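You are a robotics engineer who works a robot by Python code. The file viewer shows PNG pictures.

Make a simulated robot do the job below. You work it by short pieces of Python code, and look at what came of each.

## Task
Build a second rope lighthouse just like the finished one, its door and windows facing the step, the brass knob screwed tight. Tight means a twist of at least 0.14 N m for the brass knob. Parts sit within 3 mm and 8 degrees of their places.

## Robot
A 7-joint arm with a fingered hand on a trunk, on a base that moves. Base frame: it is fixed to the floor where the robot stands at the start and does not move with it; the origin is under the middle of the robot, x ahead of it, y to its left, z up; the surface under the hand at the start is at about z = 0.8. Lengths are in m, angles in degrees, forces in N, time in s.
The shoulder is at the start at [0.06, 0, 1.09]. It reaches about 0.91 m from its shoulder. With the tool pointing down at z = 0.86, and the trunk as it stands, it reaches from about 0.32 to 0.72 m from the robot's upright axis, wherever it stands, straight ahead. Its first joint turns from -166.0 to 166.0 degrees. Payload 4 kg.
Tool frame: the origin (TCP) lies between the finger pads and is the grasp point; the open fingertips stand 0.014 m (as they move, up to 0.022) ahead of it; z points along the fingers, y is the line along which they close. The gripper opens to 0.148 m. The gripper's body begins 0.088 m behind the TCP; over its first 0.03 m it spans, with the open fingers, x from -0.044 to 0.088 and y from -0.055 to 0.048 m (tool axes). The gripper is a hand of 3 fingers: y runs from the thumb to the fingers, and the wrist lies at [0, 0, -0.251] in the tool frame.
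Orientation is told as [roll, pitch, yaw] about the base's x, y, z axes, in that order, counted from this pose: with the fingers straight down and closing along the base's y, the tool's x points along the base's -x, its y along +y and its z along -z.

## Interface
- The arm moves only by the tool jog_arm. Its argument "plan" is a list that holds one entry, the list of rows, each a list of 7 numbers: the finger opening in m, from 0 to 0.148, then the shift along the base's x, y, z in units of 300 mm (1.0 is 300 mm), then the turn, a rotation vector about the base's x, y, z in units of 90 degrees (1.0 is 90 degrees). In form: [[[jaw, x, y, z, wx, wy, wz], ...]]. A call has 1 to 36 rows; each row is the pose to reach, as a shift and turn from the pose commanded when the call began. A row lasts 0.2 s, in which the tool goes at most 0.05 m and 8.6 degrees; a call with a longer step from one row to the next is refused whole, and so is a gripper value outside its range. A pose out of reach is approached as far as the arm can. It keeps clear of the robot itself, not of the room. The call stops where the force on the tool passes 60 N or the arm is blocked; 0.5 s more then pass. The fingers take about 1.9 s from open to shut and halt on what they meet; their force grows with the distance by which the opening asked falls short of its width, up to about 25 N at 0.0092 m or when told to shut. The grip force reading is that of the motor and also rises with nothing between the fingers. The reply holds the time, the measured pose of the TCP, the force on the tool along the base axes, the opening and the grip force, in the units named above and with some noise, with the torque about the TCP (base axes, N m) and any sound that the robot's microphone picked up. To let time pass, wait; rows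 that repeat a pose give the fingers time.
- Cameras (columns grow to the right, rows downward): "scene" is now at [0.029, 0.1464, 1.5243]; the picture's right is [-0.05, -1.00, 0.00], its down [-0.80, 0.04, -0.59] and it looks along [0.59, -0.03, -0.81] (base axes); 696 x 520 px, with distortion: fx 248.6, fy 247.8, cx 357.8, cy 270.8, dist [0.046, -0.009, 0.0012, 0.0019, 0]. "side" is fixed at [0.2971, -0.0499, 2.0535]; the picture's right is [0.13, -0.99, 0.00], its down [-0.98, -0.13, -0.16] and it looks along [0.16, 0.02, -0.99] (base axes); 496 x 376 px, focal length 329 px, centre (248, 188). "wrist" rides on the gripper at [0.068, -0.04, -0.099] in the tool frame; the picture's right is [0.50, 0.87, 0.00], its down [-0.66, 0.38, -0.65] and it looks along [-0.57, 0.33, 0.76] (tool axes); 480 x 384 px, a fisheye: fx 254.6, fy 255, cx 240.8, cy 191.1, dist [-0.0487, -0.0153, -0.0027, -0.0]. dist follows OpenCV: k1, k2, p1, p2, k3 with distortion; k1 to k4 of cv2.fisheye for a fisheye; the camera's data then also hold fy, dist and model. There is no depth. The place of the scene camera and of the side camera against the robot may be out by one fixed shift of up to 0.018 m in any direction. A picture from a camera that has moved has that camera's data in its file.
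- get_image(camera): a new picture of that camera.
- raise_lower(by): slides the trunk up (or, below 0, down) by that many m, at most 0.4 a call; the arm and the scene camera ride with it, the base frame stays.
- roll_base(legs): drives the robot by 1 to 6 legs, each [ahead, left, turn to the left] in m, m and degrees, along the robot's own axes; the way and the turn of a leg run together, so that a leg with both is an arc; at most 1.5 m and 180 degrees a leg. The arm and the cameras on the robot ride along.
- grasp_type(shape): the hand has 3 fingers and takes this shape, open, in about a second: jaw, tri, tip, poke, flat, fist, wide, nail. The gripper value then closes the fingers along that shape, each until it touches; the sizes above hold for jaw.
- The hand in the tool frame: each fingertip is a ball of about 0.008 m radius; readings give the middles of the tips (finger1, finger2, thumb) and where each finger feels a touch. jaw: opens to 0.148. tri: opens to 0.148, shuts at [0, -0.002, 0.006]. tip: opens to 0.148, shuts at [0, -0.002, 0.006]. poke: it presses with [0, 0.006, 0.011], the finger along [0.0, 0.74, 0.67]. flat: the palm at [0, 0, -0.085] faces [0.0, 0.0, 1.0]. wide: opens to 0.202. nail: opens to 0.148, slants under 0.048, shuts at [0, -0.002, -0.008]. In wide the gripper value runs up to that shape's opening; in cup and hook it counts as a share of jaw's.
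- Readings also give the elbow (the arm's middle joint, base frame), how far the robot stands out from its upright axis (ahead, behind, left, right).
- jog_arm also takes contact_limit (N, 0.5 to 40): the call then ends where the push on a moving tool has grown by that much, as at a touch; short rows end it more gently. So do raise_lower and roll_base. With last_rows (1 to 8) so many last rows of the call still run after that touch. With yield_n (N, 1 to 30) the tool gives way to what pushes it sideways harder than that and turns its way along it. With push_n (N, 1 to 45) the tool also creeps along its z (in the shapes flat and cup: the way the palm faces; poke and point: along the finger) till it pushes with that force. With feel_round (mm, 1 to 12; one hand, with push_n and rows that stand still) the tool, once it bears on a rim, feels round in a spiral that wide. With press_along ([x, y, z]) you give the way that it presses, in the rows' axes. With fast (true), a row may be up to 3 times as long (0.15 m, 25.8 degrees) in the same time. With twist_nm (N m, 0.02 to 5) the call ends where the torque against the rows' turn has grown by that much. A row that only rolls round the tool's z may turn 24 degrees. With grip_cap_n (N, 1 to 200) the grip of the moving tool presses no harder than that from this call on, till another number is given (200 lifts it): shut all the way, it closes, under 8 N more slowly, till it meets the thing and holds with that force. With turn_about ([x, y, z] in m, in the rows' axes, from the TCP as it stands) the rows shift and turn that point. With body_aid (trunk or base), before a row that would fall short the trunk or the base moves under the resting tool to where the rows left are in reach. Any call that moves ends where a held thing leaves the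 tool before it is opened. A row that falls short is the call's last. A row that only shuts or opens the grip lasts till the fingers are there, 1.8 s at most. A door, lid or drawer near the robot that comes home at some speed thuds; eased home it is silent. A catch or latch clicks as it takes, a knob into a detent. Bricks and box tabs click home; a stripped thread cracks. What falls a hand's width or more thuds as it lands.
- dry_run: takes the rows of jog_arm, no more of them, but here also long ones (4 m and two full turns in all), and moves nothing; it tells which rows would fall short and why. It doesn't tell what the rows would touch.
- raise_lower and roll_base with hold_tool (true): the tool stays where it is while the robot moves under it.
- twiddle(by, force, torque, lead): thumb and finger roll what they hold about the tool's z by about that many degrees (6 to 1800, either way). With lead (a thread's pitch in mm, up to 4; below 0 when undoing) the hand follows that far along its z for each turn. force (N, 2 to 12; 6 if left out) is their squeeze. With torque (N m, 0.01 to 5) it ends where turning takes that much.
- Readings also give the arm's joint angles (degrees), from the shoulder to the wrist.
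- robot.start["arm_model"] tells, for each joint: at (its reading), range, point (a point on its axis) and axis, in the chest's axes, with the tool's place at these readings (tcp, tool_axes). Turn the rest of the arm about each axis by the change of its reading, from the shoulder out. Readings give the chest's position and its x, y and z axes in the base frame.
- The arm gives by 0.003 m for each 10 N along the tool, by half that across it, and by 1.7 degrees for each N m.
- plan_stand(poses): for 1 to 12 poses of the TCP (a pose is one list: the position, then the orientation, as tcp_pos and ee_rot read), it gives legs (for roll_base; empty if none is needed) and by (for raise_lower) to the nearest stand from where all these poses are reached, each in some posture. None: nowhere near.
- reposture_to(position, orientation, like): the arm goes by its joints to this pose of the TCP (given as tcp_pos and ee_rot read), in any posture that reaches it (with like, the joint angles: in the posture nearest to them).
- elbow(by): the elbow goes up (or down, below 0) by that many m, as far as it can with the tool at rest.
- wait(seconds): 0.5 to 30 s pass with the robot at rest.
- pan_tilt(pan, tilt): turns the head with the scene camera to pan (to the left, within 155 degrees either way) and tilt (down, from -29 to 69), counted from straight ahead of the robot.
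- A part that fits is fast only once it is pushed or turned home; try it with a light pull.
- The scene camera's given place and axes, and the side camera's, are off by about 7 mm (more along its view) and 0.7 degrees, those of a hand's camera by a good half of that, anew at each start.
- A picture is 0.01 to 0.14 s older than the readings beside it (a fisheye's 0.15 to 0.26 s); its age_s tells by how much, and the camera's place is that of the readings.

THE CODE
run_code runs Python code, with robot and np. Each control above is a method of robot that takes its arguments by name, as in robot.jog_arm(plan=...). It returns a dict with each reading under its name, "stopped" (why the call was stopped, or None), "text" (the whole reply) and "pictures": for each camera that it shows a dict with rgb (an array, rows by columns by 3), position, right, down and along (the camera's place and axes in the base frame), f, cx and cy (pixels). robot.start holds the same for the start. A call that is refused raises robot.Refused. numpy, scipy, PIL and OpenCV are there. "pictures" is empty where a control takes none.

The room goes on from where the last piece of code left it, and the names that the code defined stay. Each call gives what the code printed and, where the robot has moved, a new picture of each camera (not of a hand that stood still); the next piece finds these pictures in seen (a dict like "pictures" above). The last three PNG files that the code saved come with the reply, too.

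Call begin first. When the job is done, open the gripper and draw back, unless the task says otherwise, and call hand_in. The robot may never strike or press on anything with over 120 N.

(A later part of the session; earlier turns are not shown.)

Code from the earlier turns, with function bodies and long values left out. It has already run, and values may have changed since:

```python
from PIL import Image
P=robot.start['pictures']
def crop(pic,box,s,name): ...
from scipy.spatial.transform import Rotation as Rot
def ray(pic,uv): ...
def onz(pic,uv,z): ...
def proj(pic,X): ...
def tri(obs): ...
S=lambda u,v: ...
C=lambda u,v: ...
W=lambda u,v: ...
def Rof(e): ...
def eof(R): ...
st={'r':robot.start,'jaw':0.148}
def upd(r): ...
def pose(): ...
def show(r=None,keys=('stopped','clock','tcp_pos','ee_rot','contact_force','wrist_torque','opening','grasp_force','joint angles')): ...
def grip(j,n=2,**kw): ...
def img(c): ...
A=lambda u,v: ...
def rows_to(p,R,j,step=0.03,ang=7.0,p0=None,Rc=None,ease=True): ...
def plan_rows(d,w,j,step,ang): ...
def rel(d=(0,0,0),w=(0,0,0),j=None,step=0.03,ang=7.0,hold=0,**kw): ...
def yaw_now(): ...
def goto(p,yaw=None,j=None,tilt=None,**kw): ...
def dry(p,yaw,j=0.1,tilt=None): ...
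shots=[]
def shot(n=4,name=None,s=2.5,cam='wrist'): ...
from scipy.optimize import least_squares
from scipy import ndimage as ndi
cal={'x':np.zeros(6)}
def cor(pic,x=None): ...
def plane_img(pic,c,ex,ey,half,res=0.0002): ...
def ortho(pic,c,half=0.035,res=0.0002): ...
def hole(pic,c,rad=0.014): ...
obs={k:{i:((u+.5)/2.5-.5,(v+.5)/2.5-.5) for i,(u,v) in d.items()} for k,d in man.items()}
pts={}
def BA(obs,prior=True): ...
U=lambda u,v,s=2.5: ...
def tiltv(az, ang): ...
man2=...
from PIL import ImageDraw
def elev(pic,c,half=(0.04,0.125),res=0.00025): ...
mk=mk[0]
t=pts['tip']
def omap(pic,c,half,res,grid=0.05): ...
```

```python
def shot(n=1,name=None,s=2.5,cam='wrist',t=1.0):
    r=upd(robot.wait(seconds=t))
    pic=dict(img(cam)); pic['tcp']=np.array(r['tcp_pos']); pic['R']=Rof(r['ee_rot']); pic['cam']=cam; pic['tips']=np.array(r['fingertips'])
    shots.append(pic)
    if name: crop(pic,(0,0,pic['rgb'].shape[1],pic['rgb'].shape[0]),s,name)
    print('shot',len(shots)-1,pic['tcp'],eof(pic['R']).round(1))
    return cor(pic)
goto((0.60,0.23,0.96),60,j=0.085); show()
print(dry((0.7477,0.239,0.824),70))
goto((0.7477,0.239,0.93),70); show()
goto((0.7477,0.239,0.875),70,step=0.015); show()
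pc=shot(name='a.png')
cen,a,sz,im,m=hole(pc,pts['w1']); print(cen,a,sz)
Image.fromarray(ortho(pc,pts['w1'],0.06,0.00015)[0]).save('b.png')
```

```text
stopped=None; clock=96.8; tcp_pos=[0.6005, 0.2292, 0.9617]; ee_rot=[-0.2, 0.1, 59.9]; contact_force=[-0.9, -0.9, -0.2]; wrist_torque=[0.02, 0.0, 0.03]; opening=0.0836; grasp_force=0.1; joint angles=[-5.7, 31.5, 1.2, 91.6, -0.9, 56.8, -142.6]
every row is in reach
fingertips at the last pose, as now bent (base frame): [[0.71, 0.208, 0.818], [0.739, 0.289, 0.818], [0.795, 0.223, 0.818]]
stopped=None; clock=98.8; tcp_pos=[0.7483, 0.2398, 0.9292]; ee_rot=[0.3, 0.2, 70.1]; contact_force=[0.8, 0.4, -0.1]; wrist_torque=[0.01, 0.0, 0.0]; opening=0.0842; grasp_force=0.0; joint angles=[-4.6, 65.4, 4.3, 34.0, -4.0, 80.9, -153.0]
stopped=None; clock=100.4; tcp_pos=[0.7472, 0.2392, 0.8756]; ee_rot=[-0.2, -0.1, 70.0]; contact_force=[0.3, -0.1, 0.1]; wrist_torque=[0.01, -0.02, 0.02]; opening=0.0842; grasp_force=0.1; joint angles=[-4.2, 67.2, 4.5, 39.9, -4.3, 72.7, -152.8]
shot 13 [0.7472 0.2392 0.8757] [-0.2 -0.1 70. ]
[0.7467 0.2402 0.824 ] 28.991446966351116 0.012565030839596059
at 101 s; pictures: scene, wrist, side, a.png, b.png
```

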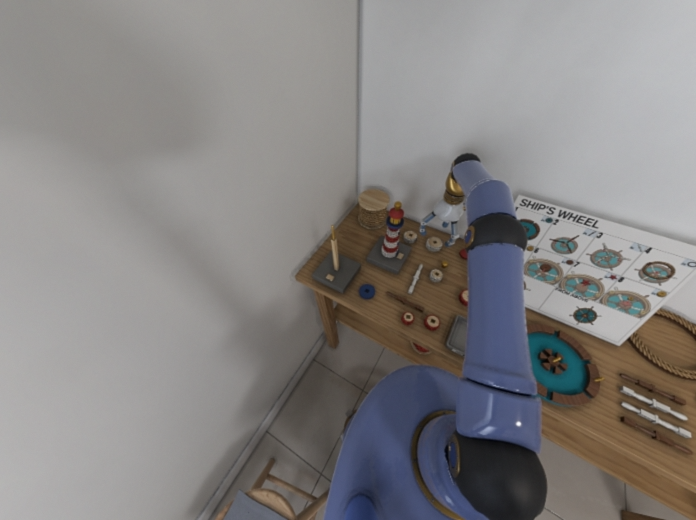

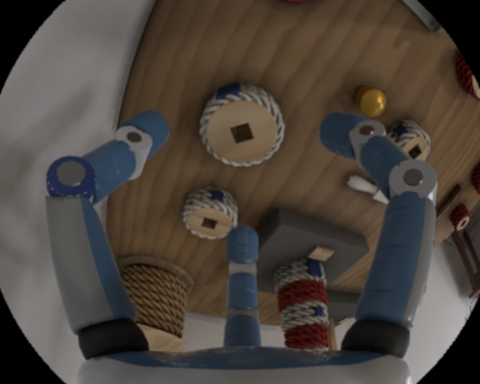

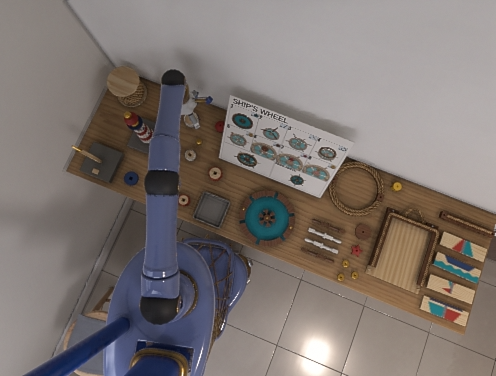

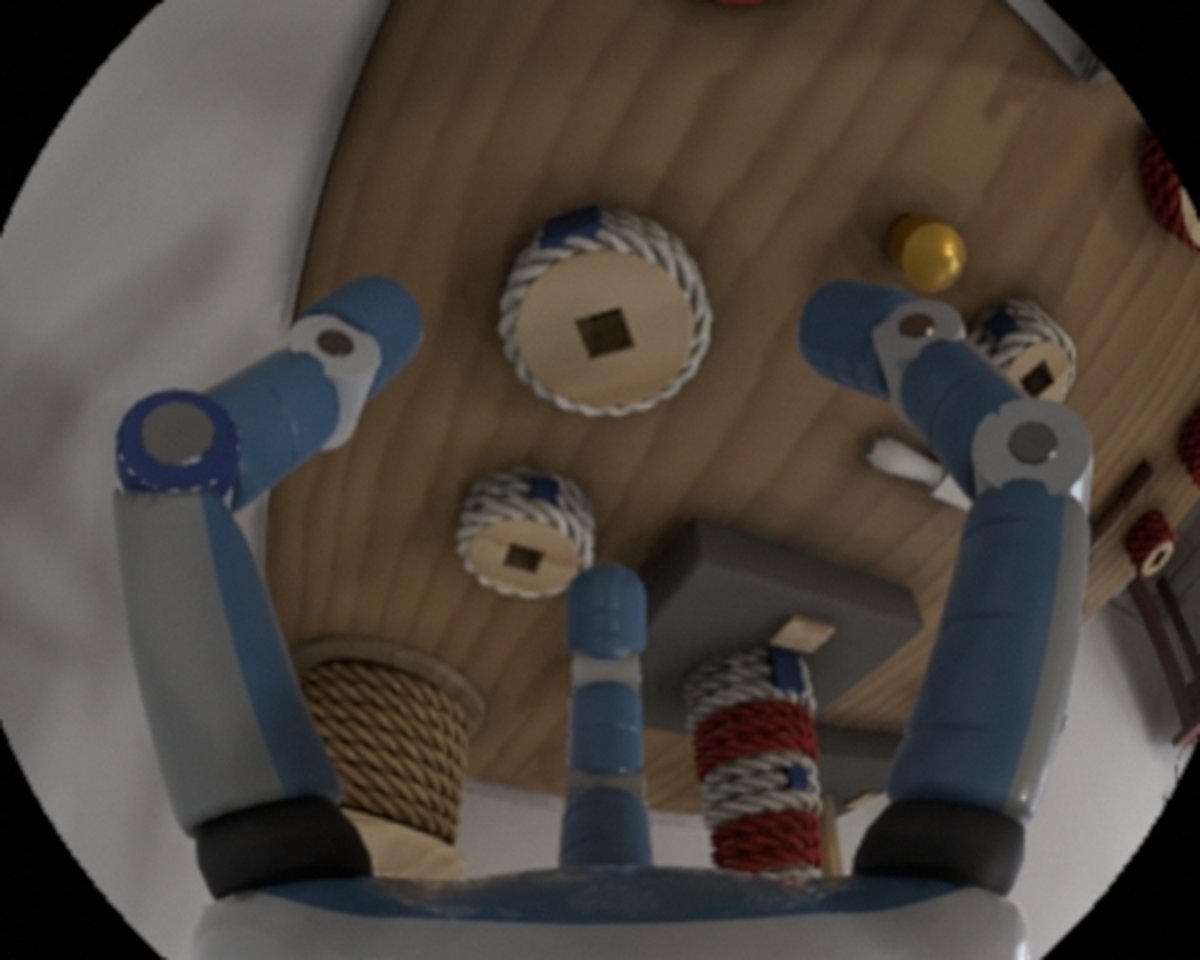

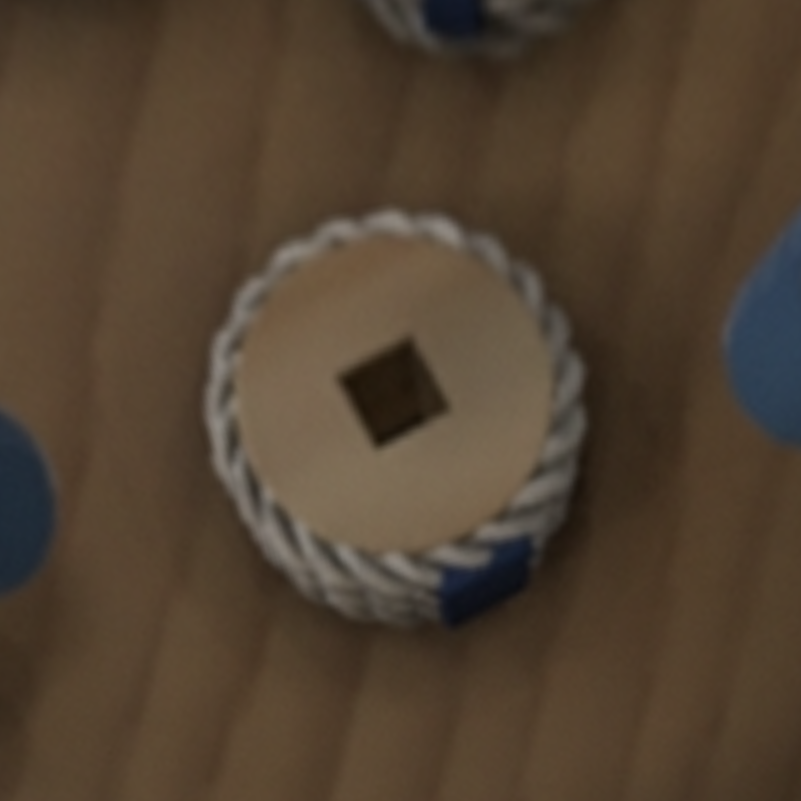

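```python
goto((0.7468,0.240,0.845),70,j=0.078,step=0.012); show()
goto((0.7468,0.240,0.8225),70,step=0.006,contact_limit=4); show()
pc=shot(); cen,a,sz,im,m=hole(pc,pts['w1']); print(cen,a,sz)
r=grip(0.0,4,grip_cap_n=10); print(r['text'])
pc=shot(name='a.png'); cen,a,sz,im,m=hole(pc,pts['w1']); print(cen,a,sz)
```

```text
stopped=None; clock=102.3; tcp_pos=[0.7469, 0.2403, 0.8444]; ee_rot=[-0.1, -0.1, 70.1]; contact_force=[-0.6, -0.3, 0.0]; wrist_torque=[0.01, 0.0, 0.0]; opening=0.0776; grasp_force=0.1; joint angles=[-4.3, 69.4, 4.6, 41.2, -4.6, 69.3, -152.6]
stopped=None; clock=103.8; tcp_pos=[0.7475, 0.2394, 0.8227]; ee_rot=[0.2, 0.2, 70.1]; contact_force=[0.6, 0.4, 0.4]; wrist_torque=[0.01, -0.01, -0.03]; opening=0.0778; grasp_force=0.0; joint angles=[-4.3, 72.3, 4.7, 39.2, -4.8, 68.9, -152.6]
shot 14 [0.7475 0.2394 0.8229] [ 0.1  0.2 70. ]
[0.7484 0.2406 0.824 ] 29.207089480293202 0.01260317420335052
clock: 106.8
tcp_pos: [0.7475, 0.2394, 0.8228]
ee_rot: [0.1, 0.2, 70.0]
contact_force: [0.4, 0.0, -0.1]
mean force: [0.04, -0.05, 0.02]
wrist_torque: [-0.05, 0.0, 0.01]
opening: 0.0529
grasp_force: 9.6
shape: jaw
fingertips: [[0.0294, 0.017, 0.007], [-0.0303, 0.0179, 0.0058], [-0.0002, -0.033, 0.0064]]
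touch: [[0.0239, 0.0144, 0.0057], [-0.0262, 0.0142, 0.0062], [-0.001, -0.0284, 0.0055]]
joint angles: [-4.3, 72.3, 4.6, 39.3, -4.8, 68.9, -152.6]
elbow: [0.4375, 0.2029, 1.1568]
joints allow a turn about the tool's z of: [340.0, -20.0]
trunk travel left (down, up): [-0.525, 0.065]
robot x, y, heading: [0.0439, 0.1724, -0.0]
stands out: [0.774, 0.33, 0.341, 0.304]
chest position: [0.0453, 0.1746, 1.0915]
chest axes: [[1.0, 0.0, -0.0002], [0.0, 1.0, -0.0001], [0.0002, 0.0001, 1.0]]
head pan, tilt: [15.0, 55.0]
shot 15 [0.7475 0.2394 0.8228] [ 0.1  0.2 70. ]
[0.7462 0.2417 0.824 ] 29.32798180859864 0.012650691680694777
at 108 s; pictures: scene, wrist, side, a.png
```

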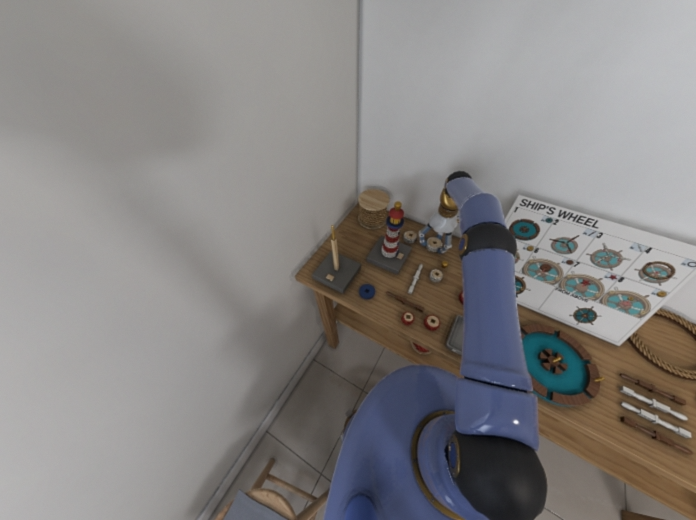

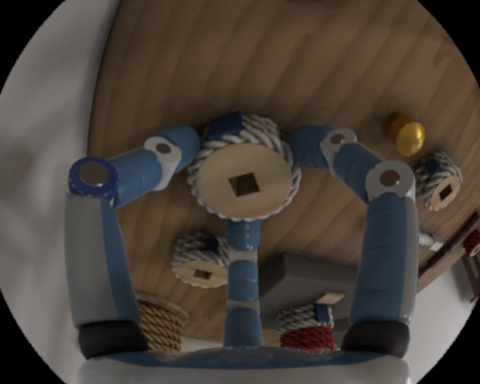

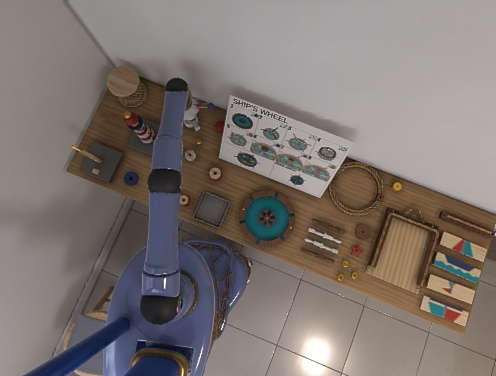

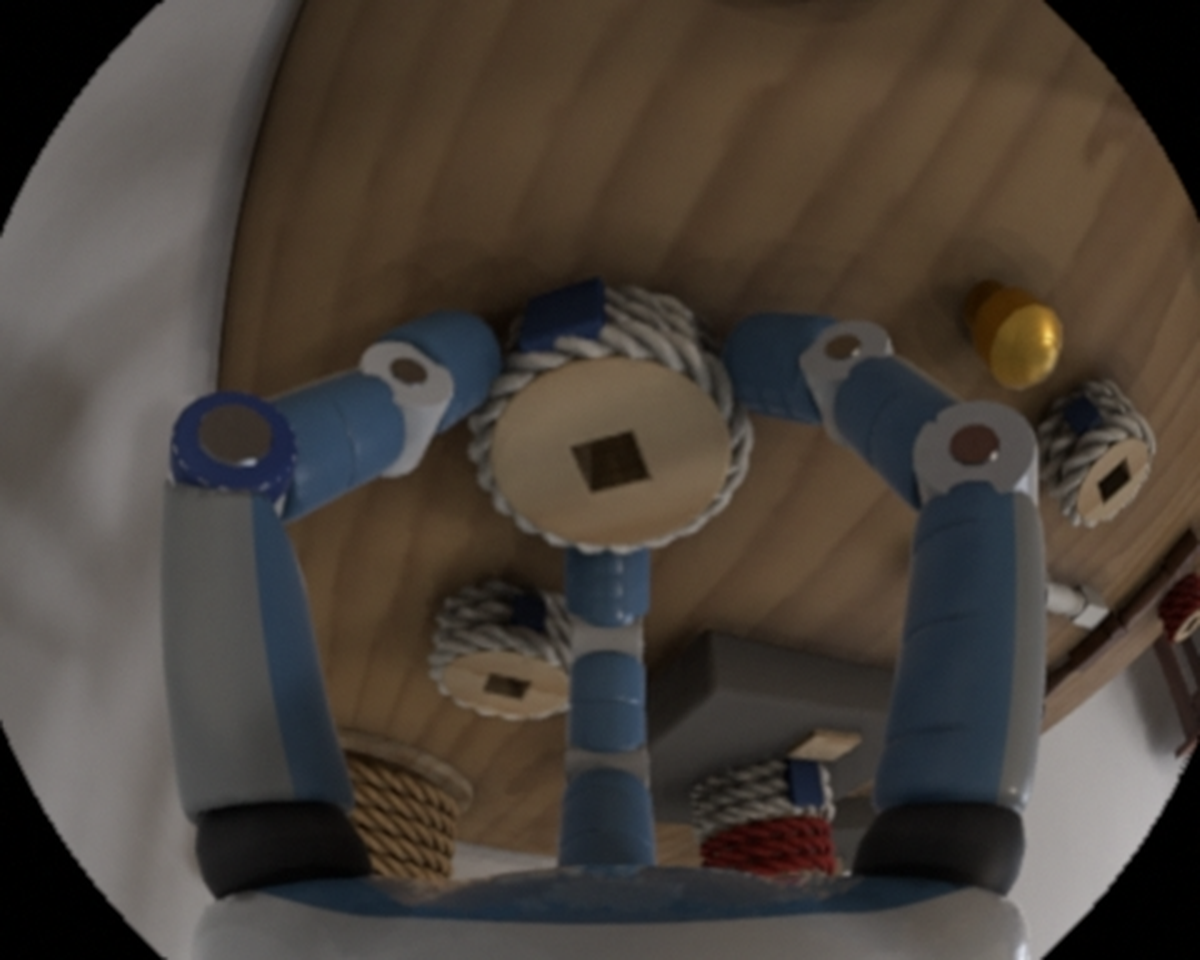

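```python
def disc(pic,c,r0,r1,ex=(1,0,0),ey=(0,1,0)):
    """fit the edge of the wooden top face (orange-ish vs rope)"""
    res=0.0001; im,X=plane_img(pic,c,ex,ey,r1+0.002,res); f=im.astype(float)
    ch=ndi.gaussian_filter((f[...,0]-f[...,2])/(f.sum(2)+30),2)
    n=ch.shape[0]//2; P_=[]; rs=np.arange(r0,r1,res)
    for a in np.radians(np.arange(0,360,4)):
        v=ndi.map_coordinates(ch,[n-rs*np.sin(a)/res,n+rs*np.cos(a)/res],order=1)
        g=np.abs(np.gradient(ndi.gaussian_filter1d(v,3))); i=g.argmax(); P_.append((rs[i]*np.cos(a),rs[i]*np.sin(a)))
    P_=np.array(P_)
    s=least_squares(lambda v:(np.hypot(P_[:,0]-v[0],P_[:,1]-v[1])-v[2])*1000,[0,0,(r0+r1)/2],loss='cauchy',f_scale=0.2,x_scale=0.001)
    return np.array(c)+s.x[0]*np.array(ex)+s.x[1]*np.array(ey),2*s.x[2],np.median(np.abs(s.fun))
for i in (10,11,13,14,15):
    pc=cor(shots[i]); cen=hole(pc,pts['w1'])[0]; print(i,cen,disc(pc,cen,0.02,0.027),pc['position'][2]-0.824)
rel((0,0,0.03),step=0.008); show()
def tipsmean(n=8):
    T=[upd(robot.wait(seconds=0.5))['fingertips'] for i in range(n)]
    T=np.mean(T,0); A_=np.c_[2*T[:,0],2*T[:,1],np.ones(3)]; s=np.linalg.solve(A_,T[:,0]**2+T[:,1]**2)
    return T,s[:2],np.sqrt(s[2]+s[0]**2+s[1]**2)
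print(tipsmean())
pc=shot(name='a.png'); c=pc['tcp']+[0,0,0.824-0.8228]; cen,a,sz,im,m=hole(pc,c); print(cen-pc['tcp'],a,sz,disc(pc,cen,0.02,0.027))
print(pc['R'].T@(cen-pc['tcp']))
```

```text
10 [0.7473 0.2391 0.824 ] (array([0.7472, 0.2391, 0.824 ]), np.float64(0.04748196648768492), np.float64(0.4097386628469091)) 0.385066138053051
11 [0.7486 0.2394 0.824 ] (array([0.7481, 0.2387, 0.824 ]), np.float64(0.04822944341262307), np.float64(0.45206667502700576)) 0.22630715372876453
13 [0.7467 0.2402 0.824 ] (array([0.7467, 0.2399, 0.824 ]), np.float64(0.04843633215068257), np.float64(0.3277877890565956)) 0.15167164275264133
14 [0.7484 0.2406 0.824 ] (array([0.7484, 0.2401, 0.824 ]), np.float64(0.04875359697009047), np.float64(0.2889826868216847)) 0.0990688833301917
15 [0.7462 0.2417 0.824 ] (array([0.7464, 0.2413, 0.824 ]), np.float64(0.048915719684898176), np.float64(0.2933065517047254)) 0.09886897525327609
stopped=None; clock=109.4; tcp_pos=[0.7468, 0.24, 0.8526]; ee_rot=[0.1, 0.1, 70.0]; contact_force=[-0.1, 0.1, -0.1]; wrist_torque=[0.0, 0.01, 0.02]; opening=0.0529; grasp_force=10.1; joint angles=[-4.1, 69.5, 4.9, 39.4, -4.9, 71.4, -152.6]
(array([[ 0.0293,  0.0168,  0.0067],
       [-0.0304,  0.0171,  0.006 ],
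       [-0.0003, -0.0338,  0.006 ]]), array([-0.0007,  0.0004]), np.float64(0.034150381648092275))
shot 16 [0.7467 0.2399 0.8523] [ 0.1  0.2 70. ]
[-0.0012  0.0003  0.0012] 28.74796672017043 0.012633289357883005 (array([0.7457, 0.2399, 0.8535]), np.float64(0.048610160940333595), np.float64(0.31275330369366294))
[ 0.0001  0.0012 -0.0012]
at 114 s; pictures: scene, wrist, side, a.png
```

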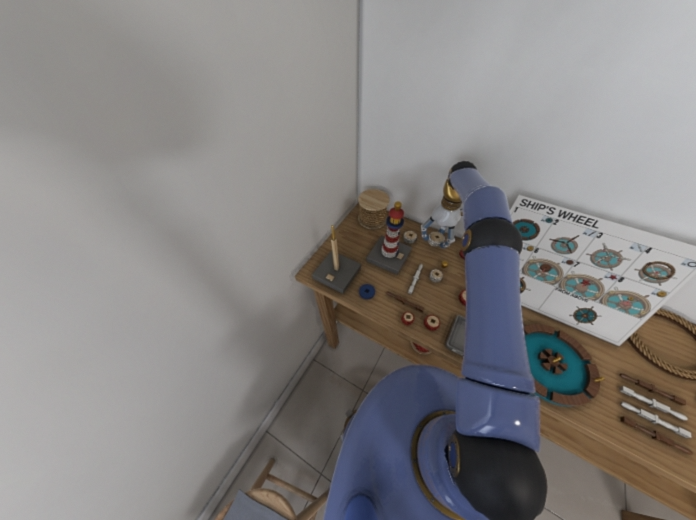

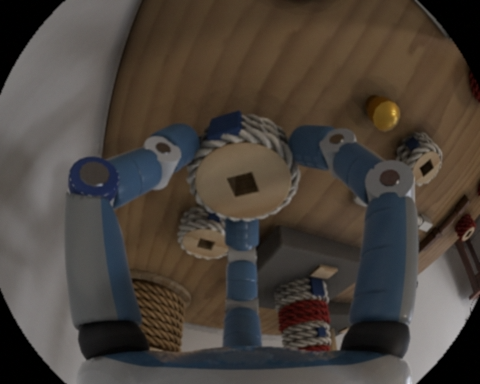

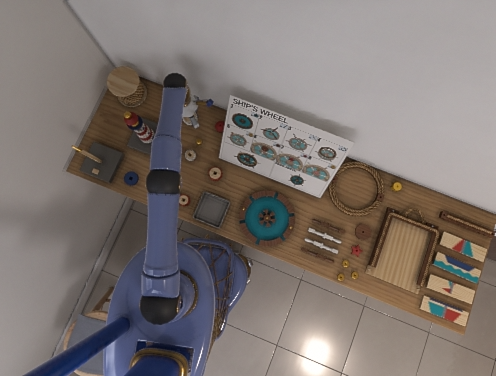

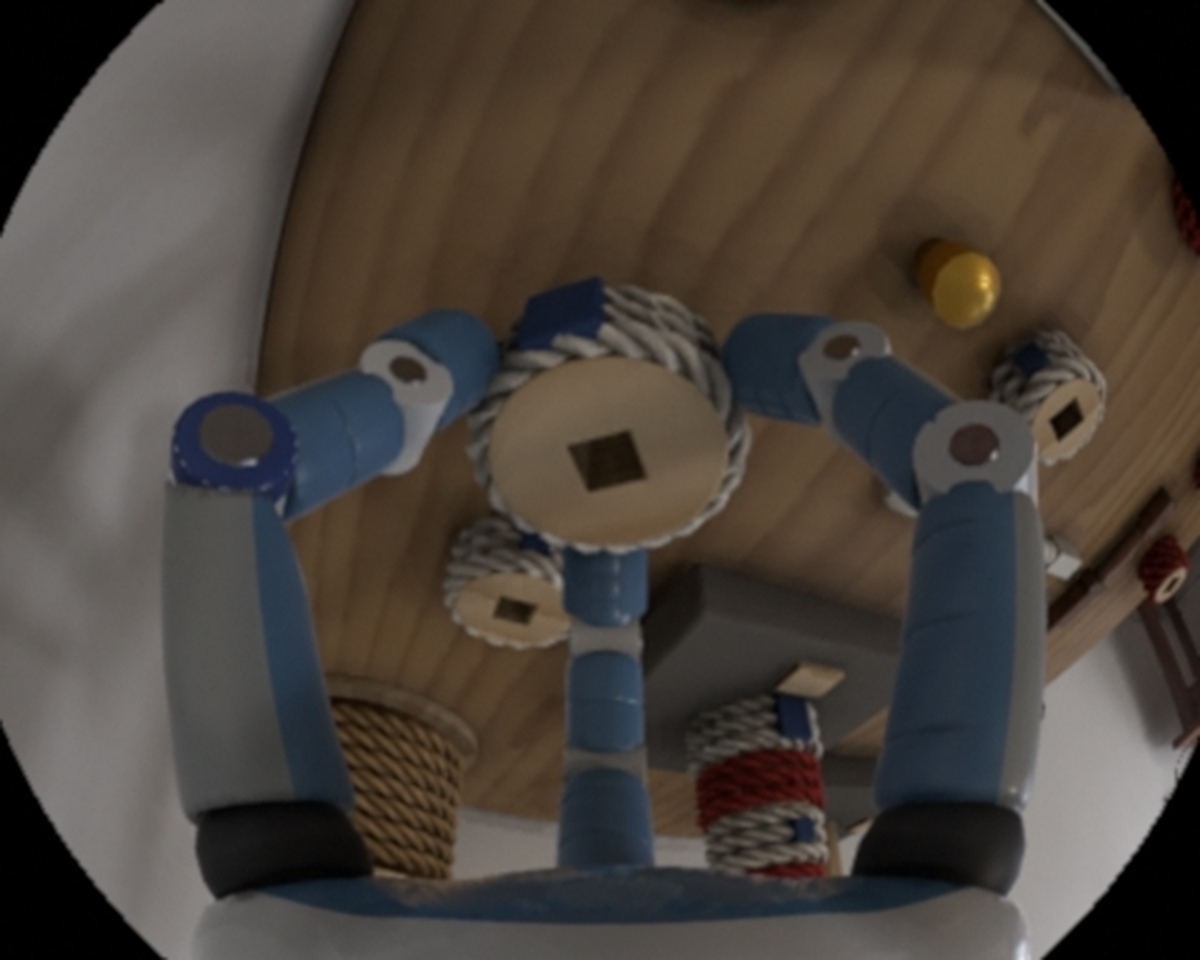

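```python
POST=np.array([0.5299,0.5534]); PA=-14.3; TIPZ=1.0325
goto((0.74,0.235,0.90),70); goto((0.58,0.22,1.0),30); goto((0.50,0.32,1.13),-30); show()
goto((*POST,1.135),-63.1); show(); print(st['r']['elbow'])
pc=shot(name='a.png')
im=Image.fromarray(ortho(pc,(*POST,TIPZ),0.02,0.00005)[0]); d=ImageDraw.Draw(im); d.ellipse([350,350,450,450],outline=(0,255,0)); im.save('b.png')
Image.fromarray(ortho(pc,(*POST,0.822),0.09,0.0002)[0]).save('c.png')
```

```text
stopped=None; clock=120.2; tcp_pos=[0.5002, 0.3193, 1.1299]; ee_rot=[0.1, 0.1, -30.1]; contact_force=[0.3, 0.3, -0.5]; wrist_torque=[-0.01, 0.04, -0.01]; opening=0.0522; grasp_force=10.3; joint angles=[-26.5, 10.5, -7.5, 92.0, 1.5, 77.6, -41.2]
off by [0.0023 0.0003 0.0029] []
stopped=None; clock=122.6; tcp_pos=[0.5322, 0.5537, 1.1379]; ee_rot=[-0.2, 0.0, -63.2]; contact_force=[0.5, -0.6, 0.8]; wrist_torque=[0.01, -0.01, 0.01]; opening=0.052; grasp_force=10.3; joint angles=[-44.8, 42.6, -7.9, 41.1, 5.4, 96.7, 12.8]
[0.2869, 0.3484, 1.3115]
shot 17 [0.5322 0.5537 1.1379] [ -0.1   0.1 -63.1]
at 124 s; pictures: scene, wrist, side, a.png, b.png, c.png
```

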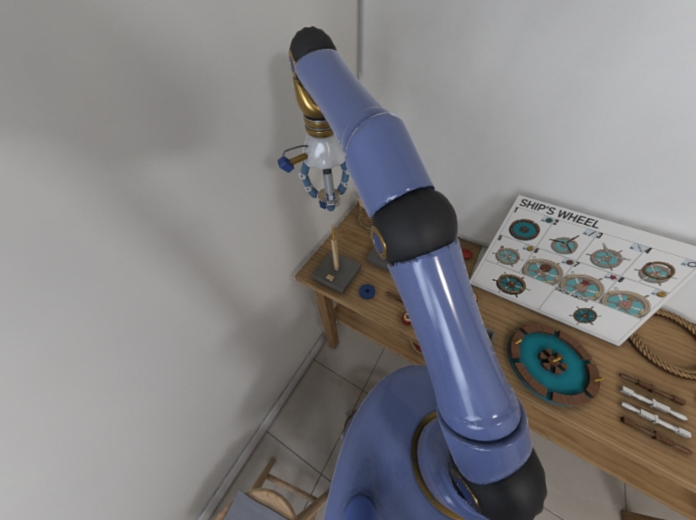

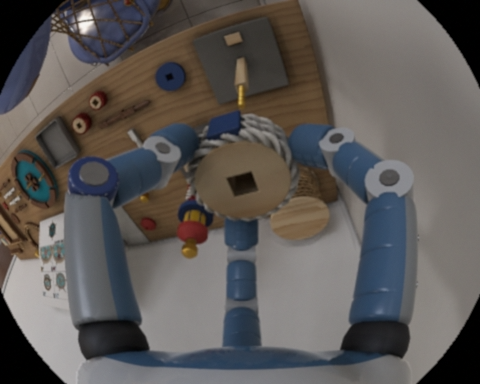

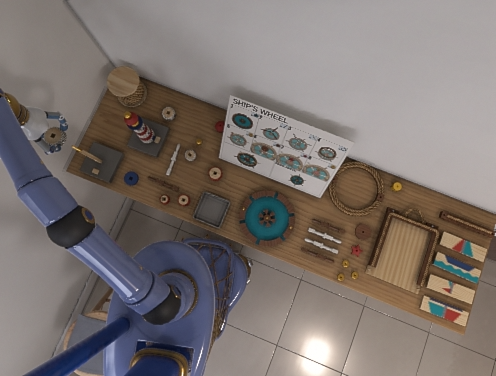

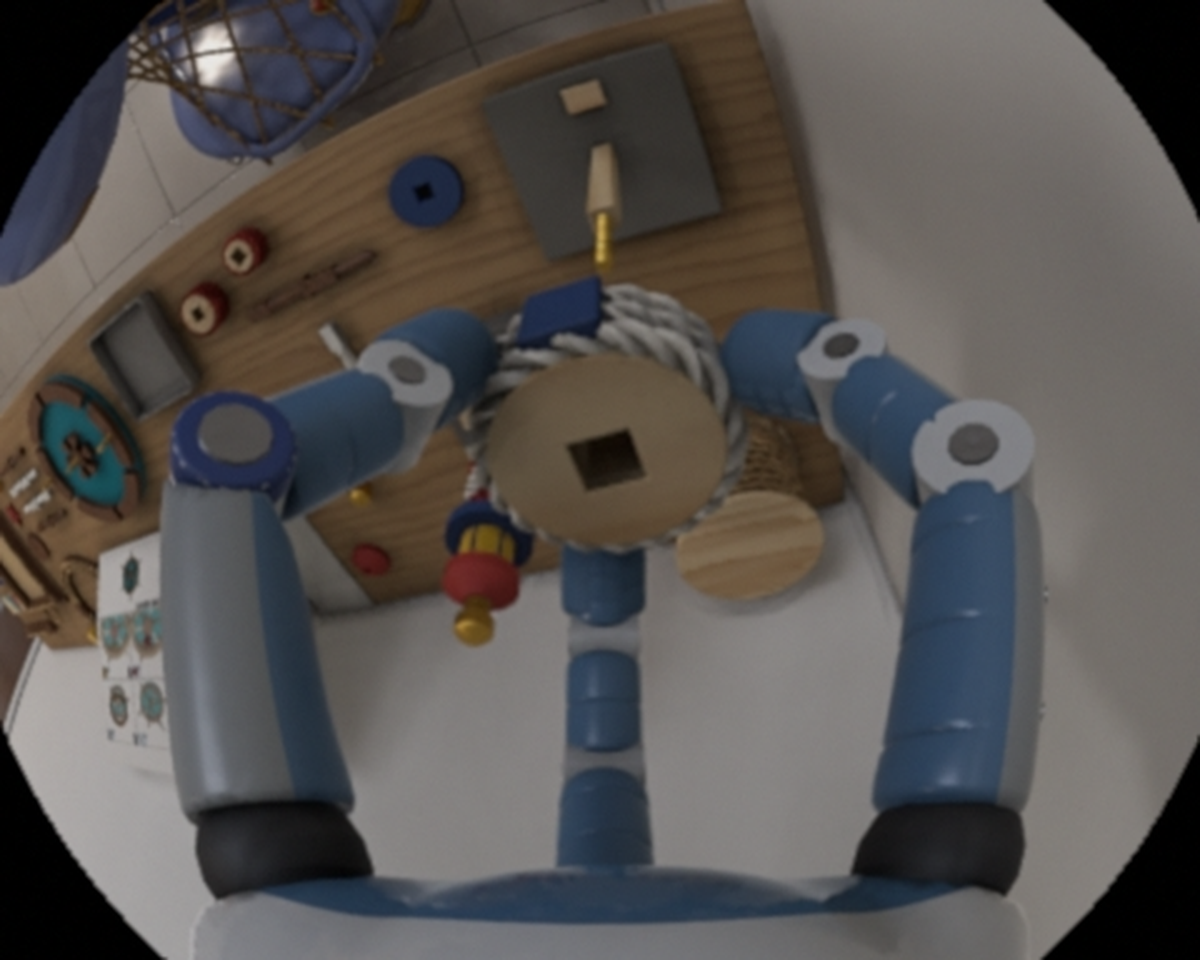

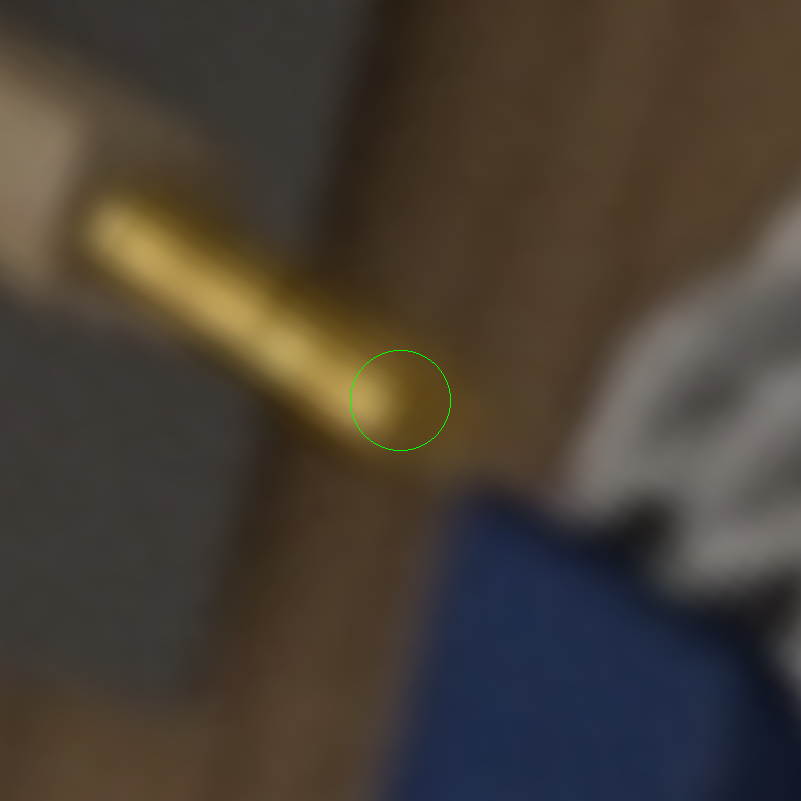

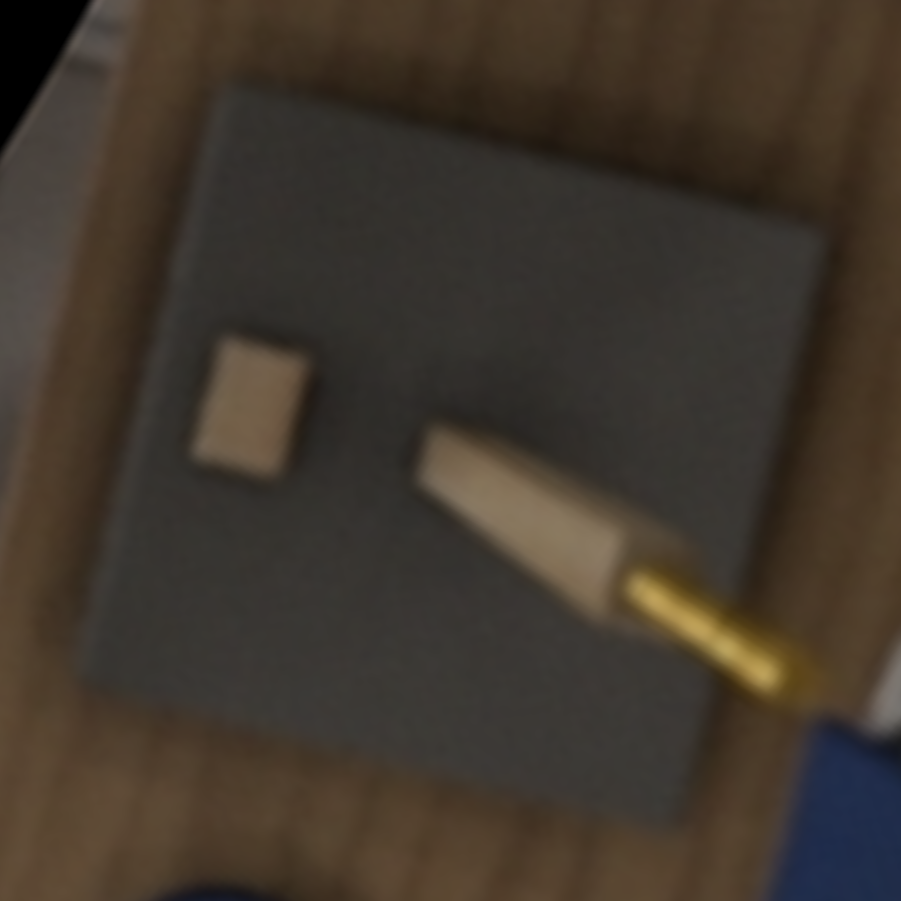

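```python
POST=np.array([0.5305,0.5531]); PA=-13.8
held={}
def measure_held(pc,zt):
    c=pc['tcp']+pc['R']@np.array([0,0,zt]); cen,a,sz,im,m=hole(pc,c)
    held['off']=pc['R'].T@(cen-pc['tcp']); held['ang']=a-eof(pc['R'])[2]; held['zt']=zt
    print('held',(held['off']*1000).round(2),'hole angle',round(a,1),'size',round(sz*1000,1))
    return a
def settle(t=0.5): return upd(robot.wait(seconds=t))
def over(z,yaw,xy=None,it=2,tol=0.0004,**kw):
    xy=POST if xy is None else xy
    R=Rof([0,0,yaw]); o=R@held['off']; p=np.array([xy[0]-o[0],xy[1]-o[1],z])
    for i in range(it):
        r=goto(p,yaw,**kw)
        if r['stopped']: return r
        settle()
        if np.linalg.norm((pose()[0]-p)[:2])<tol: break
    p0,Rc=pose(); print('hole at',p0+Rc@held['off'],eof(Rc).round(2))
    return st['r']
a=measure_held(pc,-0.0012)
yaw=st['yaw']+((PA-a+45)%90-45); print(yaw)
over(1.07,yaw,step=0.015)
r=over(1.012,yaw,it=1,step=0.005,contact_limit=2.0); show()
pc=shot(name='a.png')
def rodview(pc,name='b.png',ztip=None):
    ztip=ztip or TIPZ
    h=pc['tcp']+pc['R']@held['off']
    ims=[]
    for z in (h[2],ztip):
        im=Image.fromarray(ortho(pc,(h[0],h[1],z),0.015,0.00005)[0]); d=ImageDraw.Draw(im)
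        d.ellipse([250,250,350,350],outline=(0,255,0)); 
        ang=np.radians(PA+45+90*np.arange(5)); d.line([(300+126*1.414*np.cos(t),300-126*1.414*np.sin(t)) for t in ang],fill=(255,0,0))
        ims.append(np.array(im))
    Image.fromarray(np.hstack(ims)).save(name); print('hole',h)
rodview(pc)
```

```text
held [ 1.28 -0.96 -1.2 ] hole angle -14.3 size 12.1
-62.68241015447133
hole at [0.5302 0.5524 1.0713] [ -0.1  -0.2 -62.8]
hole at [0.5301 0.5536 1.0131] [ -0.1   0.2 -62.3]
stopped=None; clock=130.6; tcp_pos=[0.5315, 0.5529, 1.0119]; ee_rot=[-0.1, 0.2, -62.3]; contact_force=[0.1, -0.2, 0.1]; wrist_torque=[0.0, -0.01, -0.02]; opening=0.0522; grasp_force=9.8; joint angles=[-45.3, 41.2, -6.9, 65.6, 5.0, 73.4, 11.0]
shot 18 [0.5315 0.5529 1.0119] [ -0.1   0.2 -62.3]
hole [0.5301 0.5536 1.0131]
at 132 s; pictures: scene, wrist, side, a.png, b.png
```

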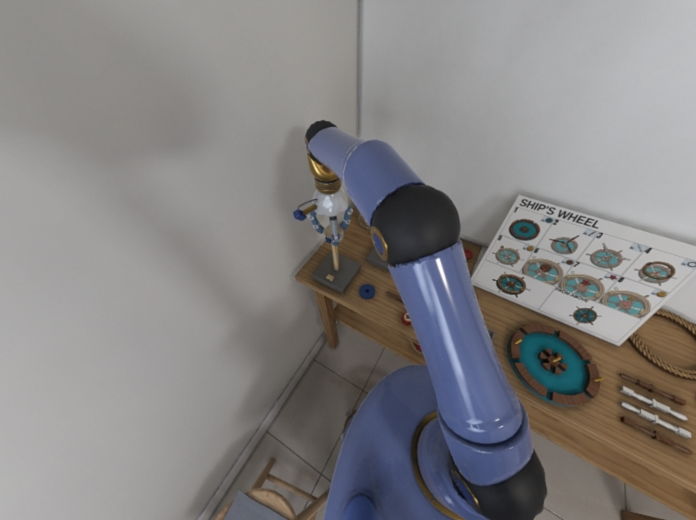

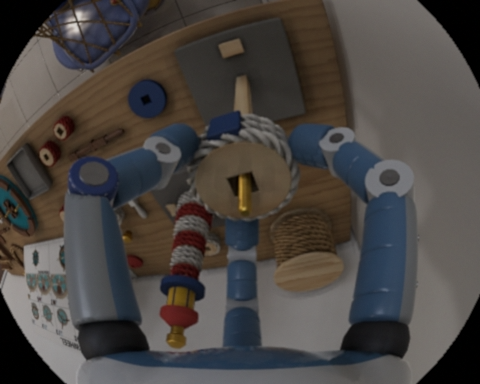

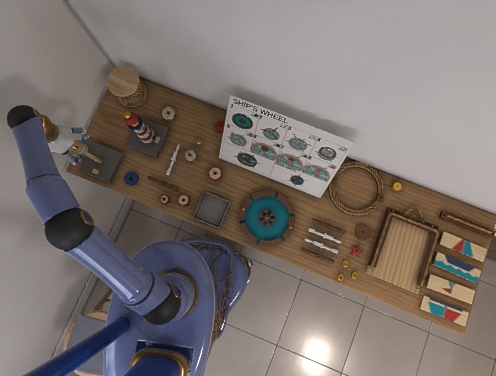

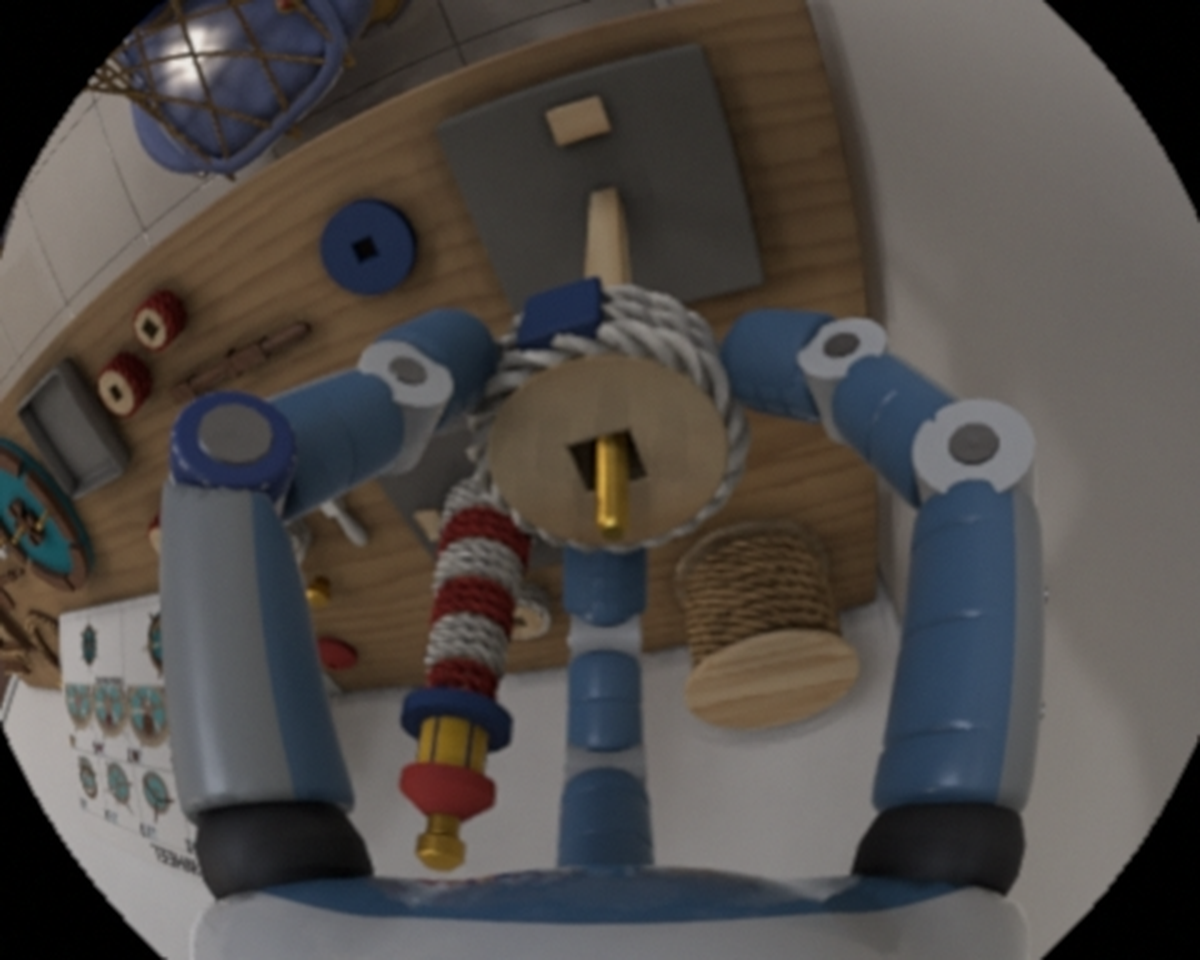

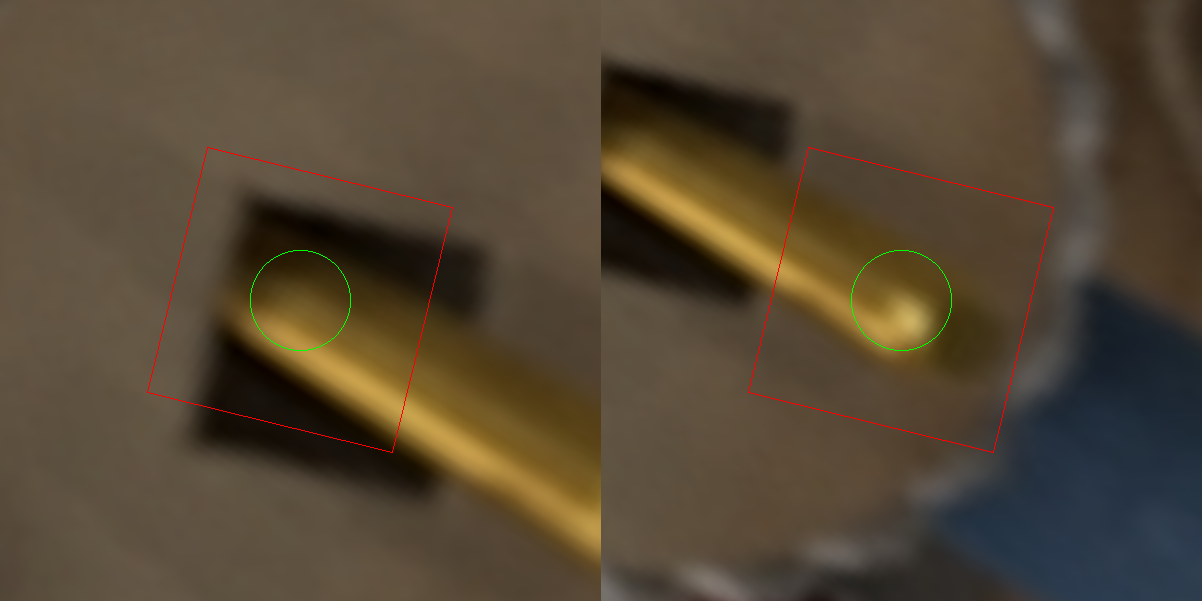

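```python
for i,s in enumerate(shots):
    R=s['R']; print(i,round(eof(R)[2]),(R.T@(s['position']-s['tcp'])*1000).round(1),(R.T@s['along']).round(4),(R.T@s['right']).round(4))
for i in (16,17):
    pc=cor(shots[i]); c=pc['tcp']+pc['R']@np.array([0,0,-0.0012]); cen,a,sz,im,m=hole(pc,c); print(cen-c,proj(pc,cen)*2.5,proj(pc,c)*2.5)
```

```text
0 0 [  69.3  -40.3 -100.3] [-0.5662  0.3282  0.7561] [ 0.5012  0.8654 -0.0003]
1 60 [ 68.6 -37.7 -99.9] [-0.5673  0.3271  0.7558] [0.5009 0.8655 0.0013]
2 -60 [ 67.8 -40.1 -99.4] [-0.5682  0.3269  0.7553] [0.4987 0.8667 0.0001]
3 -125 [ 67.9 -39.2 -98.1] [-0.5664  0.3274  0.7563] [0.501  0.8655 0.0004]
4 170 [ 67.8 -38.5 -98.8] [-0.5655  0.3284  0.7566] [ 0.5012  0.8653 -0.001 ]
5 -10 [  68.3  -40.  -100.2] [-0.5639  0.3289  0.7575] [ 0.5004  0.8658 -0.0033]
6 10 [ 69.  -40.6 -99.7] [-0.5657  0.3286  0.7565] [ 0.5     0.866  -0.0023]
7 20 [ 68.5 -39.  -99.8] [-0.567   0.3273  0.7559] [0.5011 0.8654 0.0012]
8 -35 [ 68.  -40.3 -98.4] [-0.5664  0.3271  0.7565] [ 0.5     0.866  -0.0002]
9 100 [ 67.6 -39.2 -99.5] [-0.5657  0.3276  0.7567] [ 0.4999  0.866  -0.0013]
10 50 [ 68.9 -38.7 -99.6] [-0.567   0.3276  0.7558] [ 0.4997  0.8661 -0.0004]
11 57 [ 68.5 -40.2 -99.7] [-0.5658  0.3259  0.7574] [0.5002 0.8659 0.0012]
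12 57 [ 67.9 -40.1 -99.7] [-0.564   0.3271  0.7583] [ 0.5008  0.8655 -0.0009]
13 70 [  68.7  -38.8 -100.3] [-0.5673  0.3268  0.756 ] [0.4992 0.8665 0.    ]
14 70 [  68.   -40.  -100.3] [-0.5668  0.3283  0.7556] [ 0.5003  0.8659 -0.0009]
15 70 [  68.   -40.  -100.2] [-0.5669  0.3285  0.7555] [ 0.5004  0.8659 -0.0009]
16 70 [ 69.8 -40.2 -99.9] [-0.5669  0.3293  0.7551] [ 0.5008  0.8656 -0.0015]
17 -63 [ 69.2 -40.5 -97.8] [-0.5663  0.3261  0.7569] [0.4998 0.8661 0.0009]
18 -62 [  67.7  -41.3 -100.1] [-0.5657  0.3277  0.7568] [ 0.4995  0.8664 -0.0018]
[-0.0012  0.0003  0.    ] [[607.1268 461.0052]] [[601.6617 458.9621]]
[-0.0014  0.0007  0.    ] [[605.1801 459.7183]] [[606.0749 466.0317]]
at 132 s; pictures: none, as the robot has not moved
```

```python
mount_p=np.mean([s['R'].T@(s['position']-s['tcp']) for s in shots],0)
mount_R=Rot.from_matrix([s['R'].T@np.array([s['right'],s['down'],s['along']]).T for s in shots]).mean().as_matrix()
print(mount_p,mount_R.T)
wts={'p':0.5,'R':0.5}
def cor(pic,x=None):
    if pic.get('cam','wrist')!='wrist' : return pic
    x=cal['x'] if x is None else x
    Rc=np.array([pic['right'],pic['down'],pic['along']]).T; p=np.array(pic['position'])
    if 'tcp' in pic:
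        R2=pic['R']@mount_R; p2=pic['tcp']+pic['R']@mount_p
        p=p+(p2-p)*wts['p']; Rc=Rot.from_rotvec(Rot.from_matrix(R2@Rc.T).as_rotvec()*wts['R']).as_matrix()@Rot.from_matrix(Rc).as_matrix()
    q=dict(pic); q['position']=p+Rc@x[:3]
    Rn=Rc@Rot.from_rotvec(x[3:6]).as_matrix()
    q['right'],q['down'],q['along']=Rn.T
    return q
obs['w1'][13]=proj(cor(shots[13]),pts['w1'])[0]; 
for i in (13,14):
    pc=cor(shots[i]); obs['w1'][i]=proj(pc,hole(pc,pts['w1'])[0])[0]
for i in (17,18):
    pc=cor(shots[i]); obs['gal'][i]=proj(pc,hole(pc,pts['gal'])[0])[0]
for wp,wr in [(0,0),(1,1),(.5,.5),(1,0),(0,1)]:
    wts.update(p=wp,R=wr); print(wp,wr); BA(obs); print(pts['tip'],pts['w1'])
```

```text
[ 0.0684 -0.0397 -0.0996] [[ 0.5003  0.8659 -0.0005]
 [-0.655   0.3781 -0.6542]
 [-0.5662  0.3276  0.7563]]
0 0
cal [-0.2302 -0.377   1.0784] [ 0.1436  0.0493 -0.6416] rms 0.43628317029416397 sd [0.3611 0.527  0.5042 1.0612 1.1739 0.8048]
[0.5297 0.5534 1.0319] [0.7475 0.2397 0.8239]
1 1
cal [-0.2226  1.1795  0.266 ] [ 0.1806  0.0732 -0.6264] rms 0.4621489939897642 sd [0.3543 0.6224 0.6209 1.1248 1.2513 0.7731]
[0.53   0.5532 1.034 ] [0.7478 0.2397 0.8252]
0.5 0.5
cal [-0.2403  0.3378  0.748 ] [ 0.1625  0.0672 -0.6386] rms 0.35691347127240547 sd [0.2679 0.4308 0.4198 0.8286 0.9202 0.5883]
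[0.5298 0.5533 1.0328] [0.7478 0.2398 0.8244]
1 0
cal [-0.1849  0.1492  0.6405] [ 0.1023  0.0635 -0.5979] rms 0.47454569570262994 sd [0.3705 0.6264 0.621  1.1326 1.2932 0.7746]
[0.5301 0.5532 1.0326] [0.7479 0.2396 0.8243]
0 1
cal [-0.153   0.7664  0.5674] [ 0.2207  0.0368 -0.6777] rms 0.46724179629051 sd [0.3729 0.5362 0.4942 1.1432 1.246  0.8825]
[0.5296 0.5534 1.0333] [0.7474 0.2398 0.8251]
at 132 s; pictures: none, as the robot has not moved
```

```python
wts.update(p=.5,R=.5); BA(obs)
def rigid(pic,tcp=None,R=None):
    """camera posed by the rigid mount at the given tool pose"""
    tcp=pic['tcp'] if tcp is None else np.array(tcp); R=pic['R'] if R is None else R
    x=cal['x']; Rc=R@mount_R; q=dict(pic); q['position']=tcp+R@mount_p+Rc@x[:3]
    q['right'],q['down'],q['along']=(Rc@Rot.from_rotvec(x[3:6]).as_matrix()).T
    q['tcp']=tcp; q['R']=R
    return q
for i in (15,16,17):
    pc=rigid(shots[i],(0,0,0),Rof([0,0,-62.5])); cen,a,sz,im,m=hole(pc,(0,0,0.0016)); print(i,cen*1000,a,sz,disc(pc,cen,0.02,0.027)[0]*1000)
# commanded-pose tracker
trk={}
def trk_reset():
    p,R=pose(); trk.update(p=p.copy(),R=R.copy(),n=1.0)
def trk_obs():
    p,R=pose(); trk['n']=min(trk['n']+1,8); k=1/trk['n']
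    trk['p']=trk['p']+k*(p-trk['p']); trk['R']=Rot.from_rotvec(k*Rot.from_matrix(R@trk['R'].T).as_rotvec()).as_matrix()@trk['R']
def mv(d=(0,0,0),w=(0,0,0),j=None,**kw):
    r=rel(d,w,j,**kw)
    if r['stopped']:
        settle(); trk_reset(); st['r']['stopped']=r['stopped']; return r
    trk['p']=trk['p']+np.array(d); trk['R']=Rot.from_rotvec(np.radians(w)).as_matrix()@trk['R']
    if np.linalg.norm(pose()[0]-trk['p'])>0.005: print('tracker off',pose()[0]-trk['p']); trk_reset()
    else: trk_obs()
    return r
def go(p,yaw=None,j=None,tilt=None,**kw):
    yaw=st['yaw'] if yaw is None else yaw
    dy=yaw-st['yaw']
    if abs(dy)>150:
        r=go((trk['p']+np.array(p))/2,st['yaw']+dy/2,j,**kw)
        if r['stopped']: return r
    R=Rof([0,0,yaw])
    if tilt is not None: R=Rot.from_rotvec(np.radians(tilt)).as_matrix()@R
    r=mv(np.array(p)-trk['p'],np.degrees(Rot.from_matrix(R@trk['R'].T).as_rotvec()),j,**kw)
    y=yaw_now(); st['yaw']=y+360*np.round((yaw-y)/360)
    return r
trk_reset()
for dz in (0.003,-0.003,0.003,-0.003,0.003,-0.003):
    mv((0,0,dz),step=0.002); print(pose()[0],eof(pose()[1]).round(2),trk['p'],eof(trk['R']).round(2))
```

```text
cal [-0.2403  0.3378  0.748 ] [ 0.1625  0.0672 -0.6386] rms 0.35691347197942885 sd [0.2679 0.4308 0.4198 0.8286 0.9202 0.5883]
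15 [1.8711 0.4177 1.6   ] -12.926424498043852 0.012512393855693643 [1.4565 0.5035 1.6   ]
16 [ 1.4499 -0.0246  1.6   ] -13.626951782619717 0.01251718818265508 [1.1919 0.2441 1.6   ]
17 [ 0.95   -0.1743  1.6   ] -13.695401959279845 0.012338557452149745 [ 0.7842 -0.1185  1.6   ]
[0.5308 0.5529 1.014 ] [ -0.1   0.2 -62.3] [0.5312 0.5529 1.0145] [ -0.1   0.2 -62.3]
[0.5312 0.5525 1.0123] [ -0.1   0.2 -62.3] [0.5312 0.5528 1.0117] [ -0.1   0.2 -62.3]
[0.5325 0.5521 1.0146] [ -0.1   0.2 -62.3] [0.5315 0.5526 1.0147] [ -0.1   0.2 -62.3]
[0.5313 0.5521 1.0119] [ -0.1   0.2 -62.3] [0.5315 0.5525 1.0117] [ -0.1   0.2 -62.3]
[0.531 0.553 1.015] [ -0.1   0.2 -62.3] [0.5314 0.5526 1.0148] [ -0.1   0.2 -62.3]
[0.5324 0.5532 1.013 ] [ -0.1   0.2 -62.3] [0.5315 0.5527 1.012 ] [ -0.1   0.2 -62.3]
at 136 s; pictures: scene, wrist, side
```

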